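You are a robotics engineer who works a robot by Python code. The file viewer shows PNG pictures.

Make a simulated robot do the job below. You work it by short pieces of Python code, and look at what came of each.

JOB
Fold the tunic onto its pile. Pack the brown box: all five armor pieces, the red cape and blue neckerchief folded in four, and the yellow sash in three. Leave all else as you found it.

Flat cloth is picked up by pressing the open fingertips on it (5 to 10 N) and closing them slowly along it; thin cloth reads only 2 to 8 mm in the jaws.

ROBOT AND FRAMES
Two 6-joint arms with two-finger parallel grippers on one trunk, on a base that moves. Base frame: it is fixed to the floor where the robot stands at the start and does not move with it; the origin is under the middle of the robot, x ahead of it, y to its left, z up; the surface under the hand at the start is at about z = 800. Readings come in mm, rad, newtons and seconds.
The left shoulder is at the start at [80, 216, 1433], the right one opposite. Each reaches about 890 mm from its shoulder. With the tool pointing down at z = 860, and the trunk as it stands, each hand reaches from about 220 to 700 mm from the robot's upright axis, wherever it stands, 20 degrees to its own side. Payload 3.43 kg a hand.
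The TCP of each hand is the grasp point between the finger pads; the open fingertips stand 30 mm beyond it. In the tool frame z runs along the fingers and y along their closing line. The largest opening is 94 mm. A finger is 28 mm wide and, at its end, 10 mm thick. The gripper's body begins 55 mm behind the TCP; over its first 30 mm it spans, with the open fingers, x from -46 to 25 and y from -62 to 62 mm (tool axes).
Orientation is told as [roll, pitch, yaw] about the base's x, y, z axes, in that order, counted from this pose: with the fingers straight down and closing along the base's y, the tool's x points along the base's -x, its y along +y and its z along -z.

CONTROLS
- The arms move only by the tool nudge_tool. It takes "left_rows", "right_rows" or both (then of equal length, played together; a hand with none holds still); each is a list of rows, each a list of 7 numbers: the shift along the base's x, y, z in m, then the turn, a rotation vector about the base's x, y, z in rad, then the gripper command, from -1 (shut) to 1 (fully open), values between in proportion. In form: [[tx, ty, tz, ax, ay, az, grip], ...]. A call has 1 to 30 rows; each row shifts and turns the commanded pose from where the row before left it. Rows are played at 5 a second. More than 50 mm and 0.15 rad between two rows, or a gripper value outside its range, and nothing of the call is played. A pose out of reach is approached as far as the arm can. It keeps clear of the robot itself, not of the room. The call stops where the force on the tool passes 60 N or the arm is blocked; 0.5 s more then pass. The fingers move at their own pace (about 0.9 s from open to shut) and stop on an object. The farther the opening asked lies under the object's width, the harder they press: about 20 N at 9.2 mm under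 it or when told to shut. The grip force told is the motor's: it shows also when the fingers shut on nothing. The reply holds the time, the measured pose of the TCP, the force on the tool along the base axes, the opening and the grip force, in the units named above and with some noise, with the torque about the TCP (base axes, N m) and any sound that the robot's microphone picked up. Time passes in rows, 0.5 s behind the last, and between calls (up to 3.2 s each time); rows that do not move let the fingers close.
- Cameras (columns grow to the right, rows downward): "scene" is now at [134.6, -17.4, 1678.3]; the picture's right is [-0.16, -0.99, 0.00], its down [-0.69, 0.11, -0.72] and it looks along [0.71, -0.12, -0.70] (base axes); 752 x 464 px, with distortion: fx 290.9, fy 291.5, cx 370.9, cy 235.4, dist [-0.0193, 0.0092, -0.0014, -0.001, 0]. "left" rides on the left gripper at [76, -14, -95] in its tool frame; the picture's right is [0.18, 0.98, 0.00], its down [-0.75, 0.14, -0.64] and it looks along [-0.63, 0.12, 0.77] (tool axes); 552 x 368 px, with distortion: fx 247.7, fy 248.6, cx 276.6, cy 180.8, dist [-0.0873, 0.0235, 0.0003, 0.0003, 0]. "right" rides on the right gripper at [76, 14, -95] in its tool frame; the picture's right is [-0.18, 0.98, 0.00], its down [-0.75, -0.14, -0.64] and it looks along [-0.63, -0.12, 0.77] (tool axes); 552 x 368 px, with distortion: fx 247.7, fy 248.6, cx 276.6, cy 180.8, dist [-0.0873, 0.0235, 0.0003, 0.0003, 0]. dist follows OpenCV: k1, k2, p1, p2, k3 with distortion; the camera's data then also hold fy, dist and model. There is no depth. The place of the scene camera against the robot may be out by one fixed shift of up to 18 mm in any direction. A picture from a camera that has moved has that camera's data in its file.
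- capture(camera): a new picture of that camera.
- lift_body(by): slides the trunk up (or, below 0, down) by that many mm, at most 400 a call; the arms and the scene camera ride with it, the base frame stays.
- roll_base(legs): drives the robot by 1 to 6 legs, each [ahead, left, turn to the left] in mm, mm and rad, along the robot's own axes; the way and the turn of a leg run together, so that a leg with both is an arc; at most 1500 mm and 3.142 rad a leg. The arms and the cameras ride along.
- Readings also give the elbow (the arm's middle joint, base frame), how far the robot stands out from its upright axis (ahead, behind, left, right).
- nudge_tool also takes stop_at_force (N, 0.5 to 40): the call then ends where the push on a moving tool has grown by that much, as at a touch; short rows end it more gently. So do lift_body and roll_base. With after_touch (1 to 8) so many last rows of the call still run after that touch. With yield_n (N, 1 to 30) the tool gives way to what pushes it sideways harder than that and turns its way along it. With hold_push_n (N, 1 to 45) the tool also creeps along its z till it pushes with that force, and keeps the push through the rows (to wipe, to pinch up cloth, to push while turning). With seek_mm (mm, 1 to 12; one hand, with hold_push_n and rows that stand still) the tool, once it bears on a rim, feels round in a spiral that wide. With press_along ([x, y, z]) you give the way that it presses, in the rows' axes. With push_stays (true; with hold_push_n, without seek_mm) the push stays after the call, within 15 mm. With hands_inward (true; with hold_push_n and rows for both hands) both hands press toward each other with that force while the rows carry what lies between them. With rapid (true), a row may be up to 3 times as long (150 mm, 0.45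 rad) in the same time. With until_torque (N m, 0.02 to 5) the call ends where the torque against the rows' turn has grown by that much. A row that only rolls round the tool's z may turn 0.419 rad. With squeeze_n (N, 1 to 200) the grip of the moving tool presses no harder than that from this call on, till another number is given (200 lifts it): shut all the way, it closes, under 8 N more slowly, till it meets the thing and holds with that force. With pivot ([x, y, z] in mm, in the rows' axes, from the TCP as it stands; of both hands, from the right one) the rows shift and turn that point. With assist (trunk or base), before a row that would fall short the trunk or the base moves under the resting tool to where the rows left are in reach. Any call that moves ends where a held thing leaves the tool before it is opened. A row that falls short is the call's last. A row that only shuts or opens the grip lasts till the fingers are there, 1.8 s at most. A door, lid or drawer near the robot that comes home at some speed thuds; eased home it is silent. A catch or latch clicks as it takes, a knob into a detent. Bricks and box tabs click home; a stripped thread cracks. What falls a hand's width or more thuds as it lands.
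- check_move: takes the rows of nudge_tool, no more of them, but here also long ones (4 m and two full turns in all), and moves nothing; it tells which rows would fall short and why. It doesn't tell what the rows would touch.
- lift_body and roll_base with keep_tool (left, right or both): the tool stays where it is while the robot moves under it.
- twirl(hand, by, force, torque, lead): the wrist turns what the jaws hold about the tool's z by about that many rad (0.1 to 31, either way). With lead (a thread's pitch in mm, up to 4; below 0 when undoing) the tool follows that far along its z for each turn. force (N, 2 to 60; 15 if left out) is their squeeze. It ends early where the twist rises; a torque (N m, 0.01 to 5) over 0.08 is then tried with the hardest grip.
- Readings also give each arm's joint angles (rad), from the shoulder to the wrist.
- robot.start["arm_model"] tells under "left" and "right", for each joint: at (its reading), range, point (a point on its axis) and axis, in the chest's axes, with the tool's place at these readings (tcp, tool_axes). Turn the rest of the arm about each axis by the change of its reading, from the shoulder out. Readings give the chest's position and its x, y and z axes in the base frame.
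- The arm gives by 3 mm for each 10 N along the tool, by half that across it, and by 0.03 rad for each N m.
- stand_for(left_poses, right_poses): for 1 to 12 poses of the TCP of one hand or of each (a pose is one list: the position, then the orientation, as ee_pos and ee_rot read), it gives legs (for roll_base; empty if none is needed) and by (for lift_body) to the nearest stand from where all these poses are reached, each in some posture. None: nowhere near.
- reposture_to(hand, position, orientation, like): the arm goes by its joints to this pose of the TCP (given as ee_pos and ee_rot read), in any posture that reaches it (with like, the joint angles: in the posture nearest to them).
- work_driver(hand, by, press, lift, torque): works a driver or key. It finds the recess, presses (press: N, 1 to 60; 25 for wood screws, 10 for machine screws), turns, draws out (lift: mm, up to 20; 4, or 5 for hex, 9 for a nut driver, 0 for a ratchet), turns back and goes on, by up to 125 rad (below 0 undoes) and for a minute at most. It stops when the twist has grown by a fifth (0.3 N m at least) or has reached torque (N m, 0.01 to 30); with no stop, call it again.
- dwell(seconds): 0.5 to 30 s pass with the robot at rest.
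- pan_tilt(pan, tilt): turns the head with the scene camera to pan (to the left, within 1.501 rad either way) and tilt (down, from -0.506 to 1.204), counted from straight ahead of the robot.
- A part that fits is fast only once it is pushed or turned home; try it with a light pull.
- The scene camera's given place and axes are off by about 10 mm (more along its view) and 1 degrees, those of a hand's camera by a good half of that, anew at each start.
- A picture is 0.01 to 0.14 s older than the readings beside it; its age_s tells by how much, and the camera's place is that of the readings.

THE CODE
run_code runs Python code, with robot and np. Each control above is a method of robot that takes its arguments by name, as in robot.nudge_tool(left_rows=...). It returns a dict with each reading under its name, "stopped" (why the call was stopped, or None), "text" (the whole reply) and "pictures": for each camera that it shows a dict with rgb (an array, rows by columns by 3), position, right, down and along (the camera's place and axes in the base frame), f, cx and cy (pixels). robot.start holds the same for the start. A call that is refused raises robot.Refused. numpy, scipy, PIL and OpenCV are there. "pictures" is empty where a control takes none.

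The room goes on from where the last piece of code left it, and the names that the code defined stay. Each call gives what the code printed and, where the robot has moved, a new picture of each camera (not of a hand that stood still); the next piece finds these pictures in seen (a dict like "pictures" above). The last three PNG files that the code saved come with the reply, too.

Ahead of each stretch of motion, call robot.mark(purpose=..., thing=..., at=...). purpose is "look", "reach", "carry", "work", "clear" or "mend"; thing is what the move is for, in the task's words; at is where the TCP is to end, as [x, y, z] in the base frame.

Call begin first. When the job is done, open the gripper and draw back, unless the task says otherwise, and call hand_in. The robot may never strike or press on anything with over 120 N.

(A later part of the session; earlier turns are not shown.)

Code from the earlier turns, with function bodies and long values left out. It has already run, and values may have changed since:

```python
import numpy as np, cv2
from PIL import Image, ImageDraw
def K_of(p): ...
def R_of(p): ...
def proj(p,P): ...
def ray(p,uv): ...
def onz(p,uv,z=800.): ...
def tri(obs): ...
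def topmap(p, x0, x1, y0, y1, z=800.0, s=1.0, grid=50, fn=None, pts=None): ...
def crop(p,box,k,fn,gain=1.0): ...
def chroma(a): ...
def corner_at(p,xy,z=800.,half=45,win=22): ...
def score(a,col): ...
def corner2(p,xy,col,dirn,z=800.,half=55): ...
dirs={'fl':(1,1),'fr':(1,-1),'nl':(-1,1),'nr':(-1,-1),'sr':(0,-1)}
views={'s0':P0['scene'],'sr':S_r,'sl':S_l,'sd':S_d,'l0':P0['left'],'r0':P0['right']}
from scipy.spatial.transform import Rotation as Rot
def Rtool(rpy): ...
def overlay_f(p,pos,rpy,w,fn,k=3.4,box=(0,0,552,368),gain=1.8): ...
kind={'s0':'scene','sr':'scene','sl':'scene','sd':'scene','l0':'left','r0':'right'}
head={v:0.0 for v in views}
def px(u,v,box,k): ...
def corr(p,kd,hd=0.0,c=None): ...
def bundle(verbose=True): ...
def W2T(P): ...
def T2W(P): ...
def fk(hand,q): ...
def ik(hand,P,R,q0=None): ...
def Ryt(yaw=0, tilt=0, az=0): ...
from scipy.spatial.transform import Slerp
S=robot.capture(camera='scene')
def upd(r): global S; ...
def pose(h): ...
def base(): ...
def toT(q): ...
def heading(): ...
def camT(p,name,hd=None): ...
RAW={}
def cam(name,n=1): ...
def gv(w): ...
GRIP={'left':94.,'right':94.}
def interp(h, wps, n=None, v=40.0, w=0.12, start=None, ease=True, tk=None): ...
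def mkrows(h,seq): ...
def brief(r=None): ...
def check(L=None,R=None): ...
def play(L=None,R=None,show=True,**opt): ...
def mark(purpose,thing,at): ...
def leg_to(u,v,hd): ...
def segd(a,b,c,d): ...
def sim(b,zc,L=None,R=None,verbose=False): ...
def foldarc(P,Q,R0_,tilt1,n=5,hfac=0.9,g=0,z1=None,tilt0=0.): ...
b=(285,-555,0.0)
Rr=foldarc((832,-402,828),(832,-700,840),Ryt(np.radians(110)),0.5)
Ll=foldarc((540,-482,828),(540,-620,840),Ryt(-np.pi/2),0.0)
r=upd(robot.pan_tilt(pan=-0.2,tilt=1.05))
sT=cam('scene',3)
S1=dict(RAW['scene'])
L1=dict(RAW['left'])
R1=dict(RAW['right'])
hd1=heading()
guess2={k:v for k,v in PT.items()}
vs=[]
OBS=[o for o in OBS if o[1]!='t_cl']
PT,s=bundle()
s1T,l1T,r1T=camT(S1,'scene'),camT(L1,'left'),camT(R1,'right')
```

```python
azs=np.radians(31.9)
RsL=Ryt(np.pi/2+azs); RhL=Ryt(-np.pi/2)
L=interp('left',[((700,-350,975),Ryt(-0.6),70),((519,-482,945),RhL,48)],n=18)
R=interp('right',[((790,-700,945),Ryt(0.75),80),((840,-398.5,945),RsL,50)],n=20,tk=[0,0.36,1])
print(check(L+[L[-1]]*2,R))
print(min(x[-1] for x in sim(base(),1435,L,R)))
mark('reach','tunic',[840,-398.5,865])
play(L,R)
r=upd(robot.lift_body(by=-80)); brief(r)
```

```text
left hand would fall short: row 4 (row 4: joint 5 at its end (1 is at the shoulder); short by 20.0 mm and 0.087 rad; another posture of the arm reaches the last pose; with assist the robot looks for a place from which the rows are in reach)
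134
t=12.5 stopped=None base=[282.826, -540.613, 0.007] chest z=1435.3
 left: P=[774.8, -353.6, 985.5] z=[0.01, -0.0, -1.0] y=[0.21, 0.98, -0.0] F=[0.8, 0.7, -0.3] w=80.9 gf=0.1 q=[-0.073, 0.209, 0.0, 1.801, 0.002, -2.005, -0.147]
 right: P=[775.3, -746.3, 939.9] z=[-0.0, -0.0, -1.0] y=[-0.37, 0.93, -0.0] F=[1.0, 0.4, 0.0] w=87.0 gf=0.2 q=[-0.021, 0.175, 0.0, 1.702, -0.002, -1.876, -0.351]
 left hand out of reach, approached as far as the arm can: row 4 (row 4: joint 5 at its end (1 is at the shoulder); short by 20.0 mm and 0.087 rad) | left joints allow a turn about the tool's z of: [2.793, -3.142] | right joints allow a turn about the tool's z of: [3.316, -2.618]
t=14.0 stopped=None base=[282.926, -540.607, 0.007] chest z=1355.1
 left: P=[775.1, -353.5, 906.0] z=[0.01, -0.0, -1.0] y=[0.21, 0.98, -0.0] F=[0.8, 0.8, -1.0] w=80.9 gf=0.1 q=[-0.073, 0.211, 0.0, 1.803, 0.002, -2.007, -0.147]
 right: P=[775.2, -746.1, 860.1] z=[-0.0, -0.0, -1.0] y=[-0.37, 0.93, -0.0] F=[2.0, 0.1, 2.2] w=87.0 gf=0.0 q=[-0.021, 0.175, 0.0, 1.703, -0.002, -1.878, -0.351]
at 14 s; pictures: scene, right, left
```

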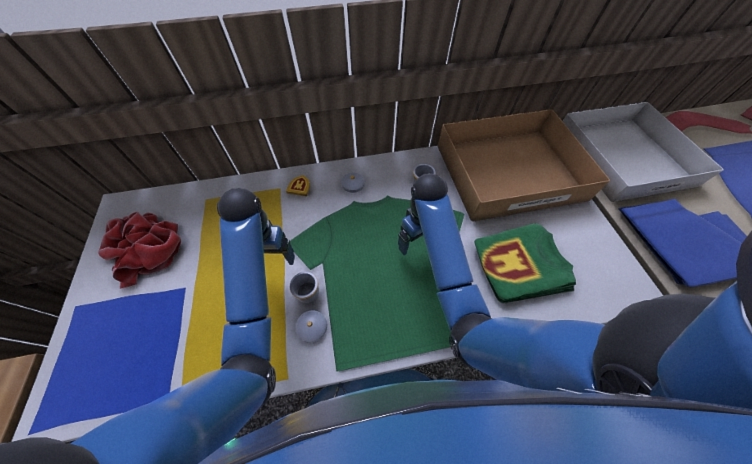

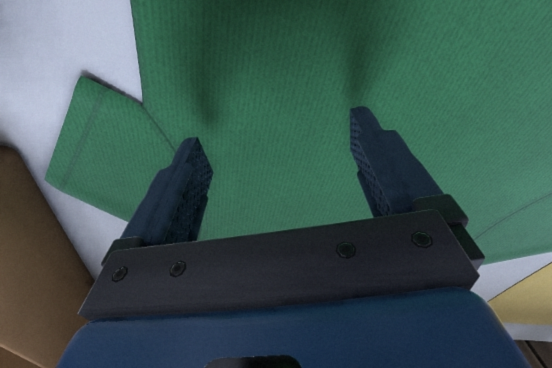

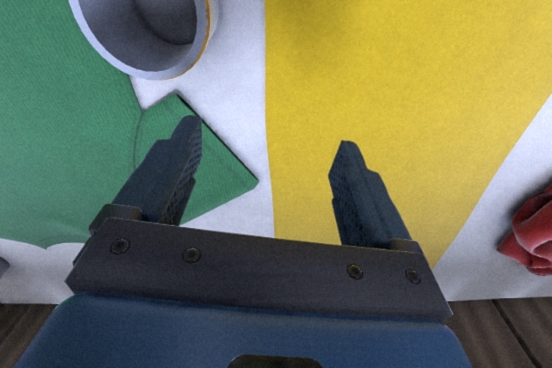

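```python
GRIP.update(left=81.,right=87.)
class Short(Exception): pass
def go(L=None,R=None,**opt):
    n=max(len(L or []),len(R or []))
    if L: L=L+[L[-1]]*(n-len(L))
    if R: R=R+[R[-1]]*(n-len(R))
    t=check(L,R)
    if 'short' in t or 'meet' in t: raise Short(t)
    return play(L,R,**opt)
L=interp('left',[((660,-325,900),Ryt(-0.6,0.2,-0.1),66),((545,-400,885),Ryt(-1.25,0.1,-0.4),52),((519,-482,850),RhL,48)],n=18)
R=interp('right',[((795,-660,868),Ryt(0.9),76),((838,-420,866),Ryt(2.05),52),((840,-398.5,850),RsL,50)],n=19,tk=[0,0.3,0.86,1])
print(min(x[-1] for x in sim(base(),1355,L,R)))
mark('reach','tunic',[840,-398.5,850])
go(L,R)
```

```text
141
t=18.3 stopped=None base=[282.826, -540.613, 0.007] chest z=1355.1
 left: P=[518.3, -482.3, 849.8] z=[0.0, 0.0, -1.0] y=[1.0, -0.0, 0.0] F=[1.3, 2.6, -1.2] w=49.0 gf=0.0 q=[-0.791, -0.356, 0.0, 2.206, -0.005, -1.855, -0.789]
 right: P=[839.4, -398.6, 849.7] z=[-0.0, -0.0, -1.0] y=[-0.85, -0.53, 0.0] F=[2.8, 1.9, 0.6] w=50.7 gf=0.0 q=[-0.639, 0.801, 0.0, 0.651, -0.002, -1.452, -1.484]
 left joints allow a turn about the tool's z of: [2.094, -3.665] | right joints allow a turn about the tool's z of: [4.363, -1.396]
at 18 s; pictures: scene, right, left
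```

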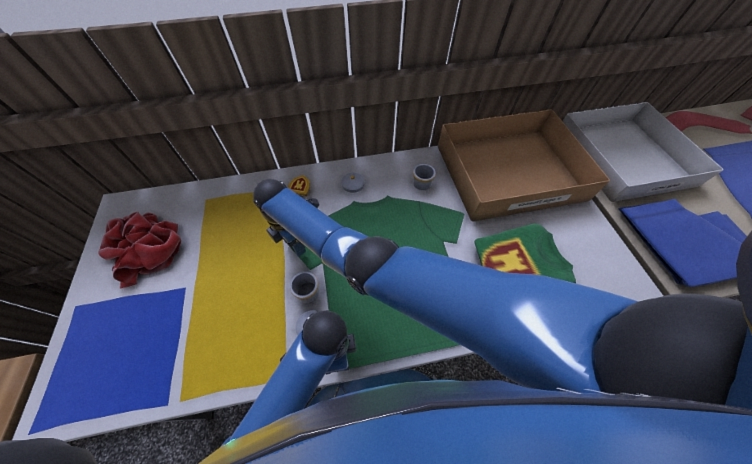

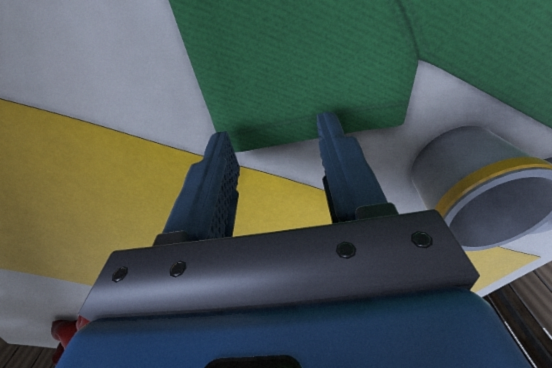

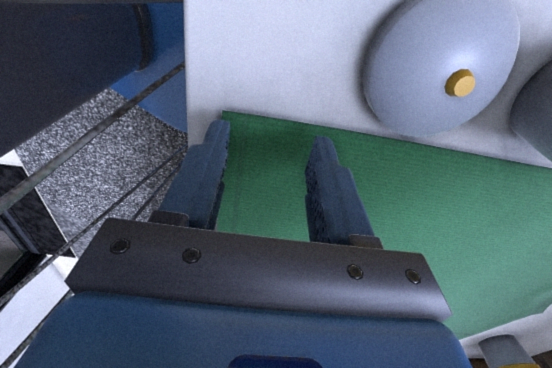

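```python
def foot(h,P=None,R=None,w=None):
    P0_,R0_=pose(h); P=P0_ if P is None else np.array(P,float); R=R0_ if R is None else R; w=S[h+'_width'] if w is None else w
    return [np.array([[14,s*w/2,30],[-14,s*w/2,30],[-14,s*(w/2+10),30],[14,s*(w/2+10),30],[14,s*w/2,30]])@R.T+P for s in (1,-1)]
def tmap(p,u0,u1,v0,v1,z=799,s=2.,polys=(),gain=1.0,grid=50):
    q=dict(p); q['rgb']=np.clip(p['rgb'].astype(float)*gain,0,255).astype(np.uint8)
    topmap(q,u0,u1,v0,v1,z=z,s=s,fn='_t.bmp',grid=grid); im=Image.open('_t.bmp').convert('RGB'); dr=ImageDraw.Draw(im)
    for pl in polys: dr.line([((v1-x[1])*s,(u1-x[0])*s) for x in pl],fill=(255,0,255))
    return im
def hcat(ims,fn):
    W=sum(i.width for i in ims); H=max(i.height for i in ims); o=Image.new('RGB',(W,H)); x=0
    for i in ims: o.paste(i,(x,0)); x+=i.width
    o.save(fn)
def handmaps(hs=('left','right'),z=799,half=110,s=3.5,fn='a.png',gain=1.3):
    ims=[]
    for h in hs:
        p=cam(h,2); P,_=pose(h); c=np.round(P/10)*10
        ims.append(tmap(p,c[0]-half,c[0]+half,c[1]-half,c[1]+half,z=z,s=s,polys=foot(h),gain=gain,grid=25))
    hcat(ims,fn)
handmaps()
```

```text
at 18 s; pictures: a.png
```

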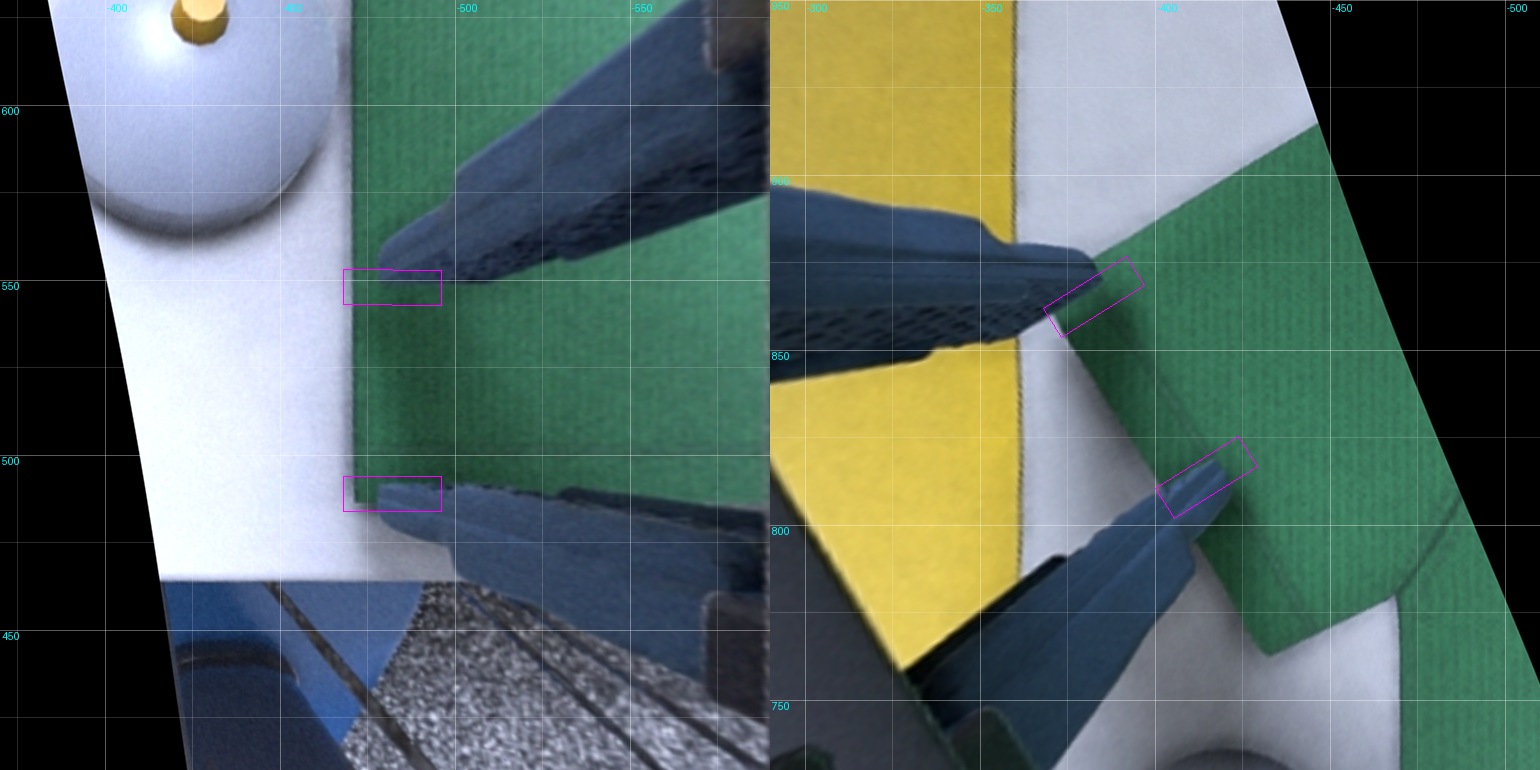

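```python
mark('reach','tunic',[840,-398.5,828])
L=interp('left',[((523,-482,836),RhL,48)],n=2); R=interp('right',[((839,-399,836),RsL,50)],n=2)
play(L,R,show=False)
def still(h,n,g=None):
    P,R=pose(h); return [(P,R,GRIP[h] if g is None else g)]*n
r=play(still('left',6),still('right',6),hold_push_n=7)
```

```text
t=21.1 stopped=None base=[282.826, -540.613, 0.007] chest z=1355.1
 left: P=[523.4, -481.8, 832.3] z=[-0.0, -0.0, -1.0] y=[1.0, -0.0, -0.0] F=[1.9, 3.4, 6.8] w=47.9 gf=0.1 q=[-0.763, -0.354, 0.0, 2.15, 0.005, -1.794, -0.813]
 right: P=[839.5, -398.6, 832.4] z=[-0.0, -0.0, -1.0] y=[-0.85, -0.53, 0.0] F=[1.7, 1.2, 5.8] w=50.7 gf=0.1 q=[-0.637, 0.843, 0.0, 0.51, -0.002, -1.354, -1.484]
 left joints allow a turn about the tool's z of: [2.094, -3.665] | right joints allow a turn about the tool's z of: [4.363, -1.396]
at 21 s; pictures: scene, right, left
```

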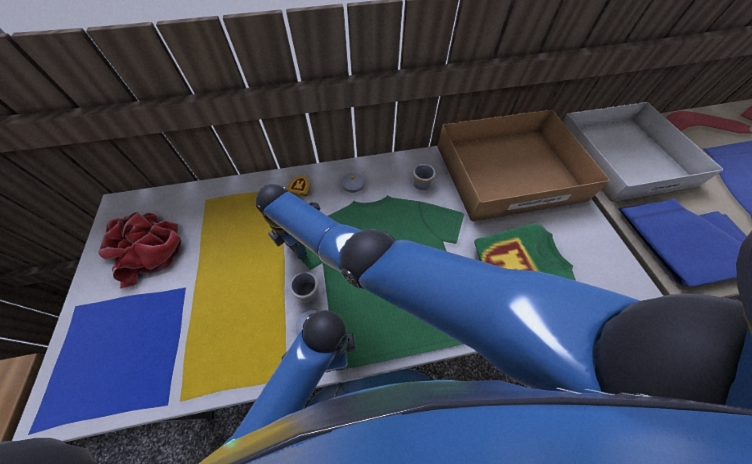

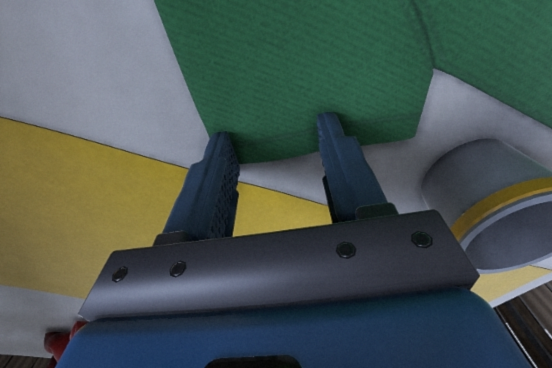

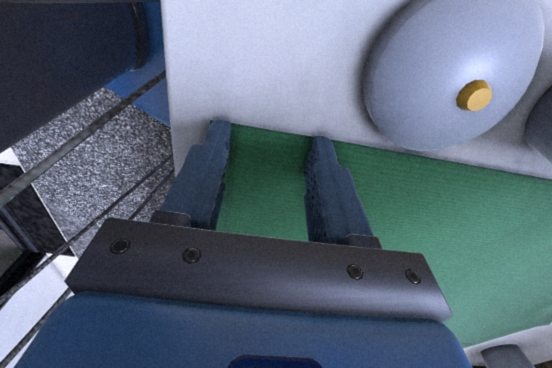

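```python
def closeseq(h,shift=(0,0,0),n=9,extra=2):
    P,R=pose(h); w0=GRIP[h]; sh=np.array(shift,float)
    return [(P+sh*min(1,(i+1)/n),R,w0*max(0,1-(i+1)/n)) for i in range(n+extra)]
mark('work','tunic',[840,-398.5,832])
r=play(closeseq('left',(20,0,0)),closeseq('right'),hold_push_n=7)
def handpics(fn='a.png',k=1.7,gain=1.3,hs=('left','right')):
    ims=[]
    for h in hs:
        p=cam(h); im=Image.fromarray(np.clip(p['rgb']*gain,0,255).astype(np.uint8)); ims.append(im.resize((int(552*k),int(368*k)),Image.LANCZOS))
    hcat(ims,fn)
```

```text
t=23.5 stopped=None base=[282.826, -540.613, 0.007] chest z=1355.1
 left: P=[542.2, -482.4, 832.3] z=[-0.0, -0.01, -1.0] y=[1.0, 0.0, -0.0] F=[-0.5, 1.9, 6.9] w=7.5 gf=2.1 q=[-0.705, -0.314, 0.0, 2.119, 0.01, -1.803, -0.867]
 right: P=[838.9, -398.4, 832.4] z=[0.0, 0.0, -1.0] y=[-0.85, -0.53, -0.0] F=[2.2, 0.4, 7.8] w=7.5 gf=3.1 q=[-0.637, 0.84, 0.0, 0.517, 0.003, -1.354, -1.487]
 left joints allow a turn about the tool's z of: [2.094, -3.84] | right joints allow a turn about the tool's z of: [4.363, -1.396]
at 24 s; pictures: scene, right, left
```

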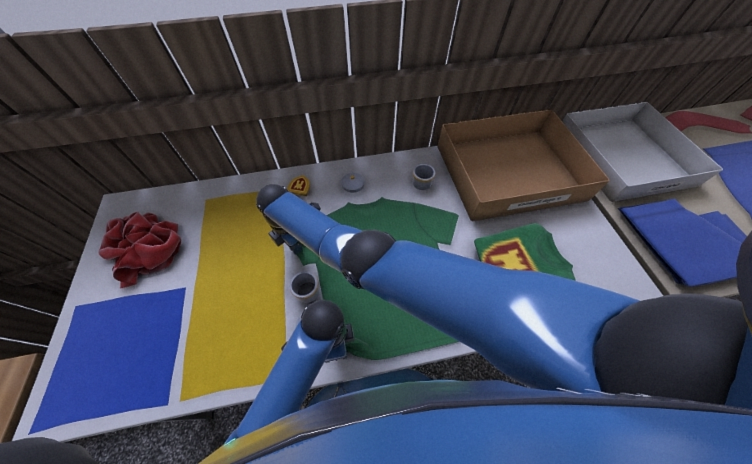

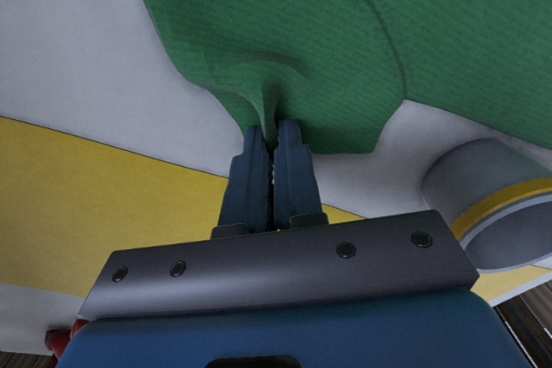

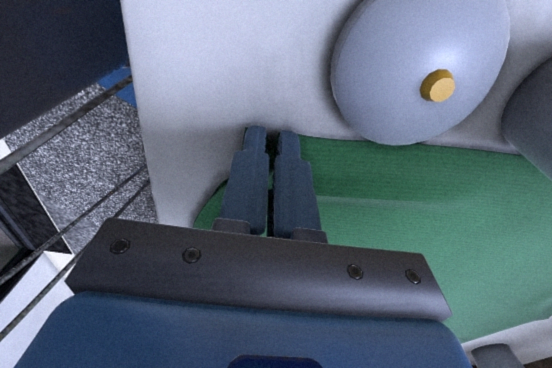

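```python
brief()
sT=cam('scene',3)
old=[[487,-472],[487,-832],[780,-836],[768,-872],[864,-933],[987,-708],[987,-595],[864,-372],[766,-433],[781,-469],[487,-472]]
tmap(sT,420,1150,-1200,-300,z=802,s=1.4,polys=[old],gain=1.3).save('b.png')
handmaps(z=802,half=170,s=2.5)
```

```text
t=23.5 stopped=None base=[282.826, -540.613, 0.007] chest z=1355.1
 left: P=[542.2, -482.4, 832.3] z=[-0.0, -0.01, -1.0] y=[1.0, 0.0, -0.0] F=[-0.5, 1.9, 6.9] w=7.5 gf=2.1 q=[-0.705, -0.314, 0.0, 2.119, 0.01, -1.803, -0.867]
 right: P=[838.9, -398.4, 832.4] z=[0.0, 0.0, -1.0] y=[-0.85, -0.53, -0.0] F=[2.2, 0.4, 7.8] w=7.5 gf=3.1 q=[-0.637, 0.84, 0.0, 0.517, 0.003, -1.354, -1.487]
 left joints allow a turn about the tool's z of: [2.094, -3.84] | right joints allow a turn about the tool's z of: [4.363, -1.396]
at 24 s; pictures: b.png, a.png
```

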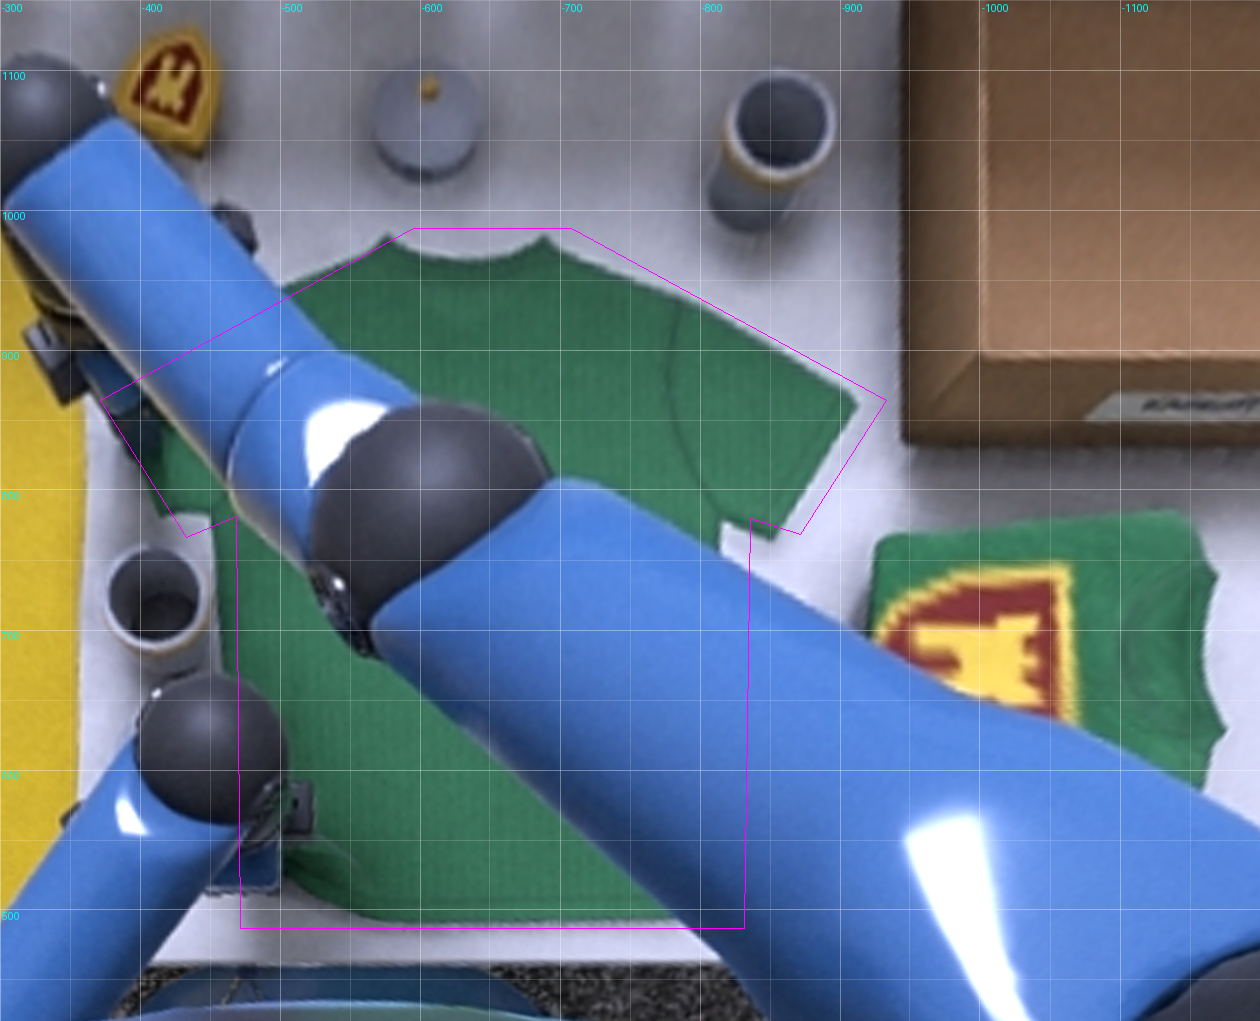

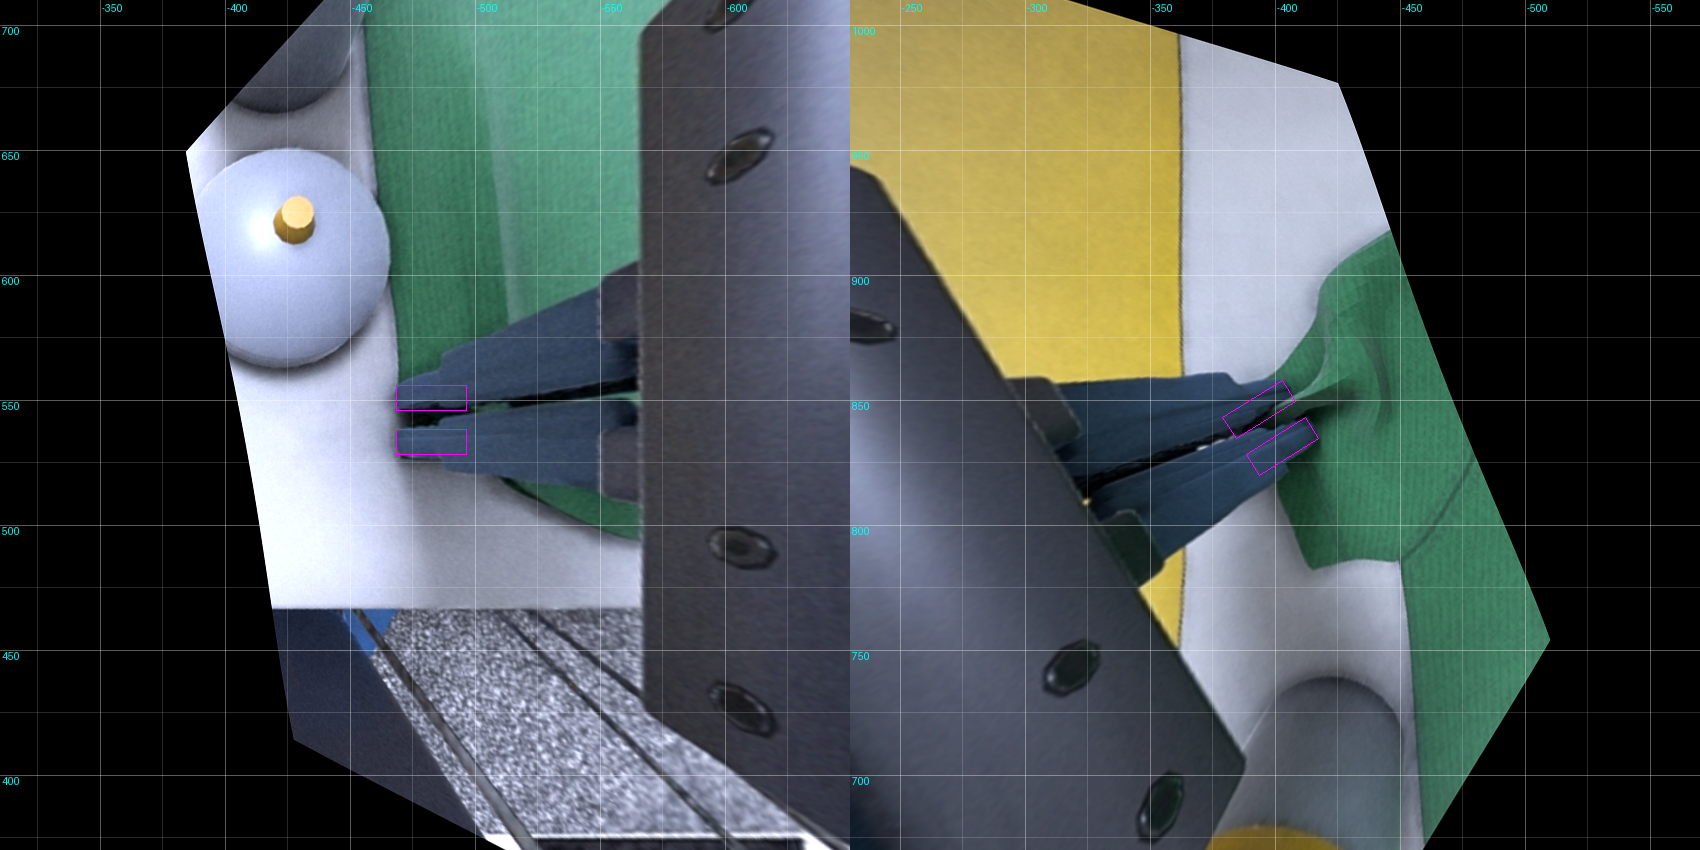

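```python
def tipP(h):
    P,R=pose(h); return P+22*R[:,2]
def arcseq(h,Q1,R1,hgt,n=16,rise=0.0,g=0.,Q0=None,R0_=None):
    # pinch point goes on a half ellipse from where it is to Q1
    Ra=pose(h)[1] if R0_ is None else R0_; Q0=tipP(h) if Q0 is None else np.array(Q0,float); Q1=np.array(Q1,float)
    sl=Slerp([0,1],Rot.from_matrix(np.array([Ra,R1])))
    sp=np.ones(n); sp[0]=.5; sp[1]=.8; sp[-1]=.45; sp[-2]=.75; s=np.cumsum(sp)/sp.sum(); out=[]
    for x in np.clip(s,0,1):
        a=np.pi*x; f=0.75*(1-np.cos(a))/2+0.25*x
        Q=Q0+(Q1-Q0)*f+np.array([0,0,hgt*np.sin(a)]); R=sl([x]).as_matrix()[0]
        out.append((Q-22*R[:,2],R,g))
    return out
Rend=Ryt(np.radians(62),0.5,np.pi/2)
R=arcseq('right',(838,-675,828),Rend,105,n=18)
L=arcseq('left',(542,-592,824),RhL,42,n=18)
print(max(x[0] for x in sim(base(),1355,L,R)),max(x[4] for x in sim(base(),1355,L,R)),min(x[-1] for x in sim(base(),1355,L,R)))
mark('work','tunic',R[-1][0])
go(L,R)
sT=cam('scene',3)
tmap(sT,420,1150,-1200,-300,z=802,s=1.4,gain=1.3).save('b.png')
handmaps(z=802,half=170,s=2.5)
```

```text
0.0 0.0 129
t=27.6 stopped=None base=[282.826, -540.613, 0.007] chest z=1355.1
 left: P=[542.8, -590.4, 843.6] z=[0.01, -0.0, -1.0] y=[1.0, 0.0, 0.0] F=[1.9, 2.3, 1.7] w=4.1 gf=18.7 q=[-0.976, -0.082, 0.0, 1.951, -0.005, -1.864, -0.6]
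 right: P=[838.5, -685.6, 843.9] z=[-0.0, 0.48, -0.88] y=[-0.88, 0.41, 0.22] F=[2.4, 0.7, 0.9] w=4.4 gf=19.8 q=[0.061, 0.346, 0.0, 1.333, 0.499, -1.693, -1.082]
 left joints allow a turn about the tool's z of: [2.269, -3.491] | right joints allow a turn about the tool's z of: [4.014, -1.92]
at 28 s; pictures: scene, right, left, b.png, a.png
```

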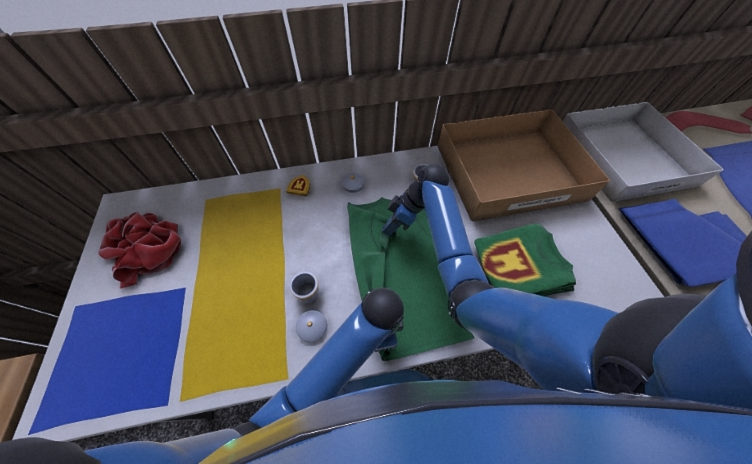

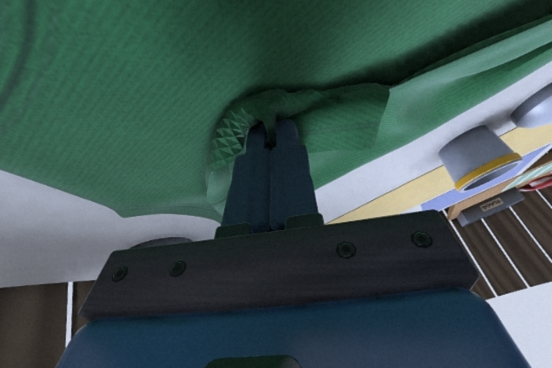

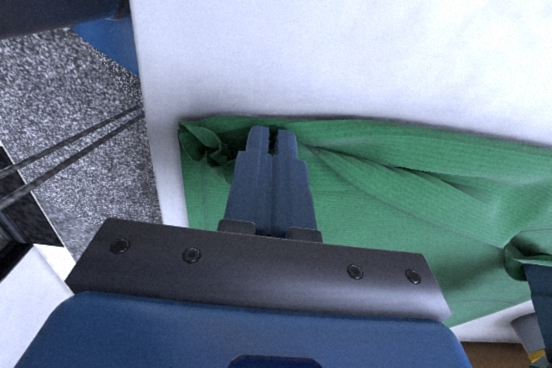

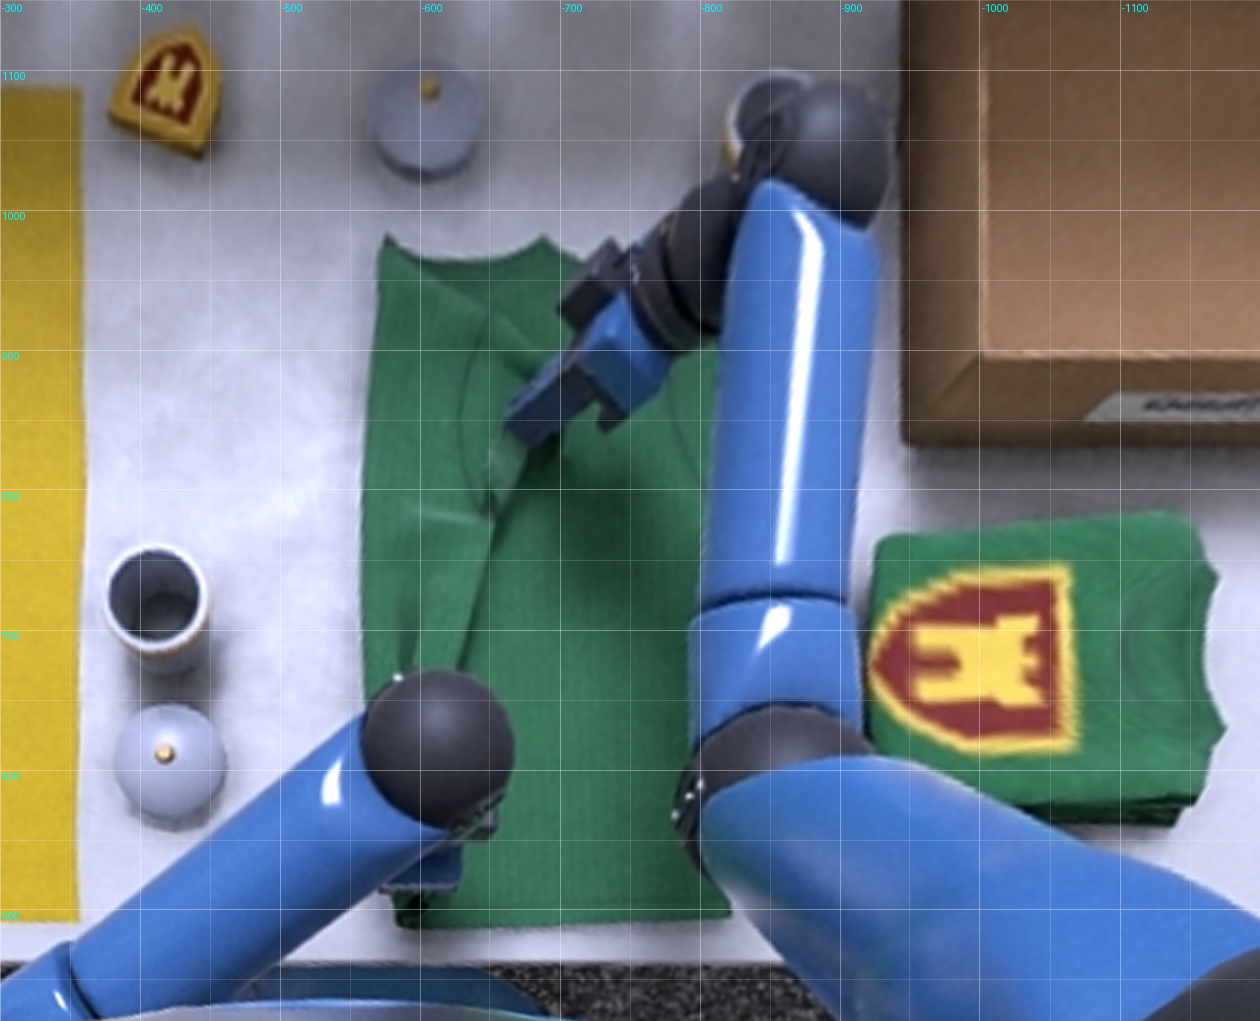

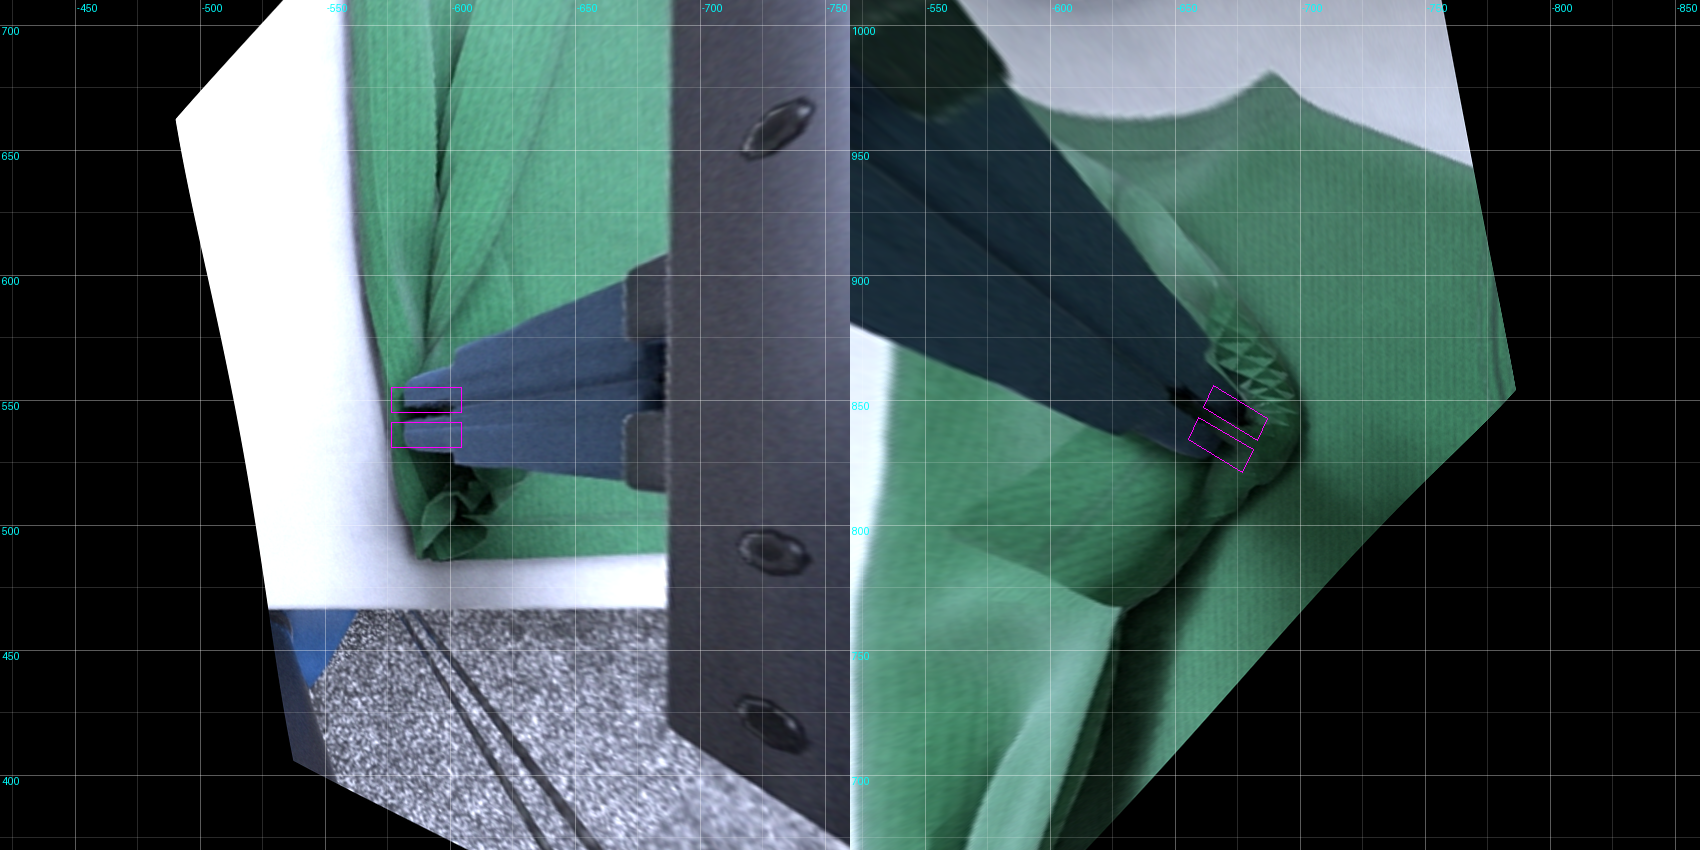

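```python
def tcp_of(Q,R): return np.array(Q,float)-22*R[:,2]
Rm=Ryt(np.radians(85),0.75,np.pi/2)
Ra=Ryt(np.radians(72),0.6,np.pi/2)
R=interp('right',[(tcp_of((838,-625,905),Ra),Ra,0),(tcp_of((838,-525,945),Rm),Rm,0)],n=10)
RhL2=Ryt(-np.pi/2,0.12,0)
L=interp('left',[(tcp_of((535,-570,858),RhL2),RhL2,0),(tcp_of((525,-520,872),RhL2),RhL2,0)],n=10)
mark('mend','tunic',R[-1][0])
go(L,R)
handpics()
crop(cam('scene',2),(270,150,520,400),4,'b.png',1.4)
```

```text
t=30.3 stopped=None base=[282.826, -540.613, 0.007] chest z=1355.1
 left: P=[522.9, -520.5, 893.7] z=[0.11, 0.01, -0.99] y=[0.99, -0.0, 0.11] F=[0.7, 1.4, -1.3] w=4.1 gf=19.3 q=[-0.958, -0.274, 0.0, 2.283, -0.105, -1.944, -0.663]
 right: P=[838.2, -540.5, 961.2] z=[-0.01, 0.68, -0.73] y=[-1.0, 0.06, 0.06] F=[2.7, -0.8, -1.3] w=4.4 gf=20.1 q=[-0.152, 0.393, 0.0, 1.536, 0.756, -1.731, -1.126]
 left joints allow a turn about the tool's z of: [2.269, -3.665] | right joints allow a turn about the tool's z of: [4.014, -1.745]
at 30 s; pictures: scene, right, left, a.png, b.png
```

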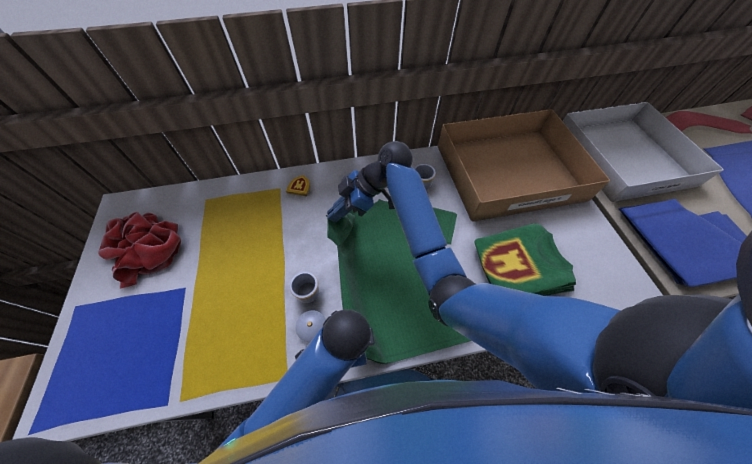

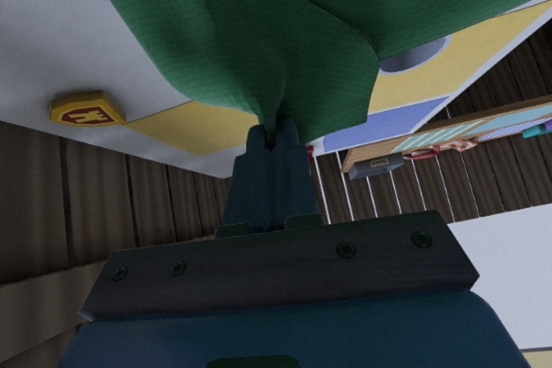

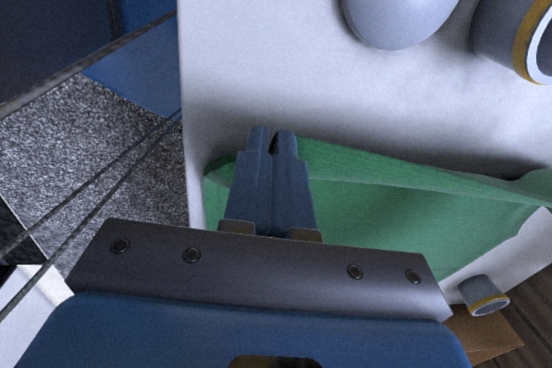

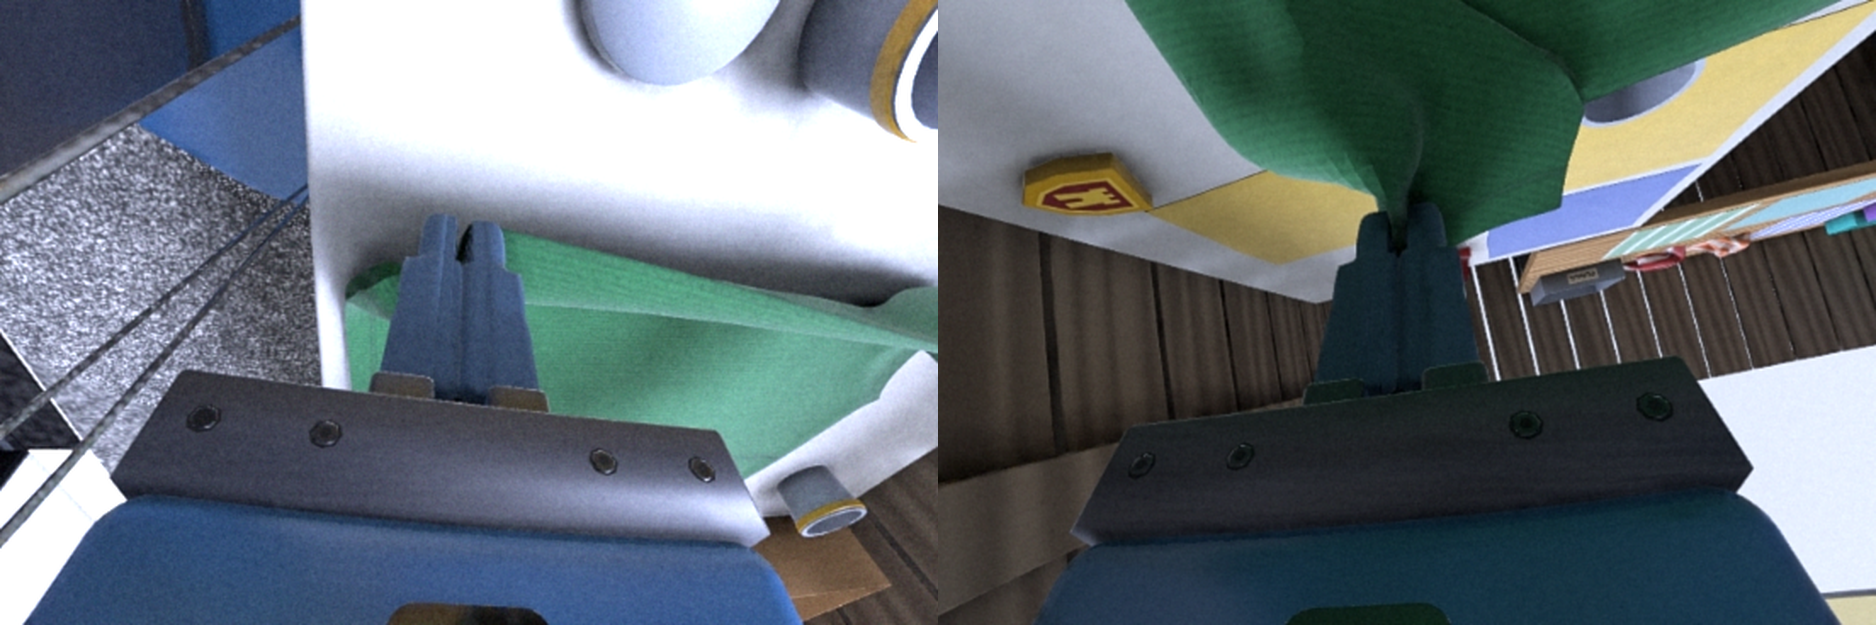

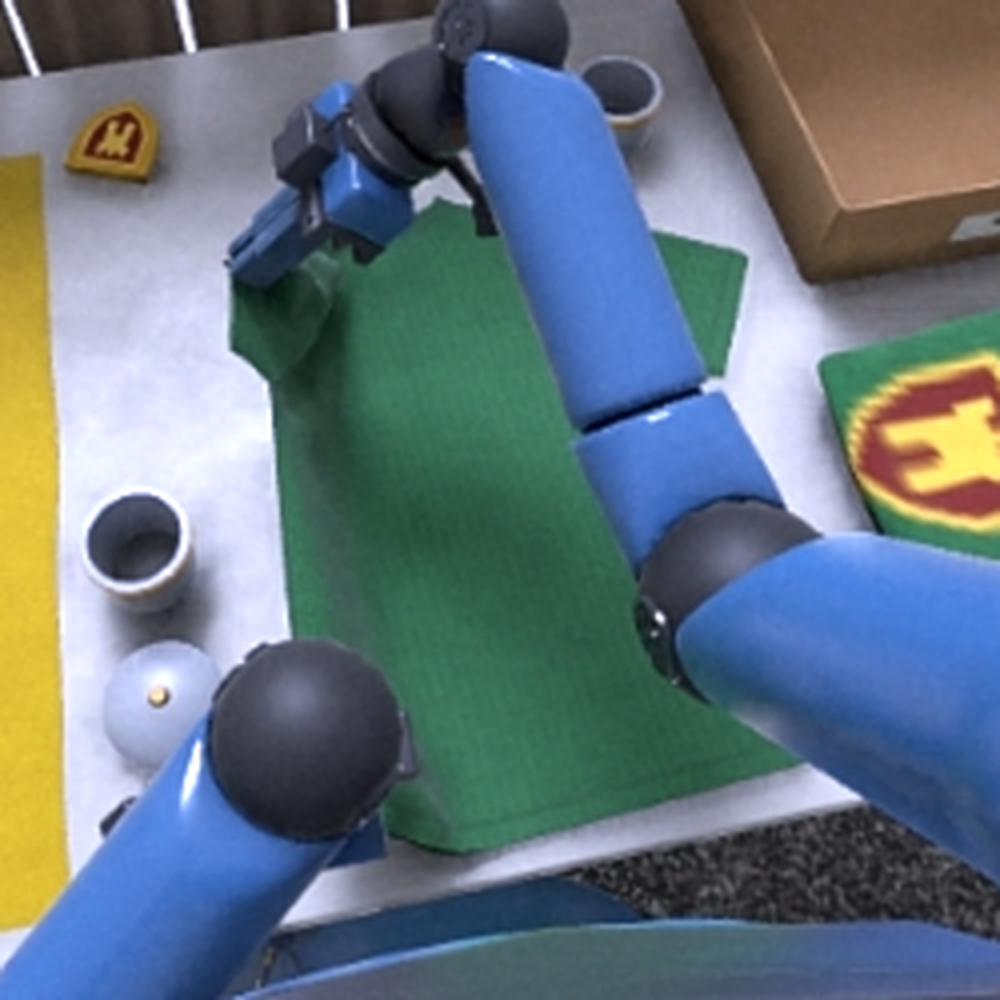

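```python
sT=cam('scene',3)
tmap(sT,420,1100,-1000,-350,z=802,s=1.5,gain=1.4).save('b.png')
pl=cam('left',2); tmap(pl,420,1000,-900,-400,z=802,s=1.7,gain=1.1).save('a.png')
```

```text
at 30 s; pictures: b.png, a.png
```

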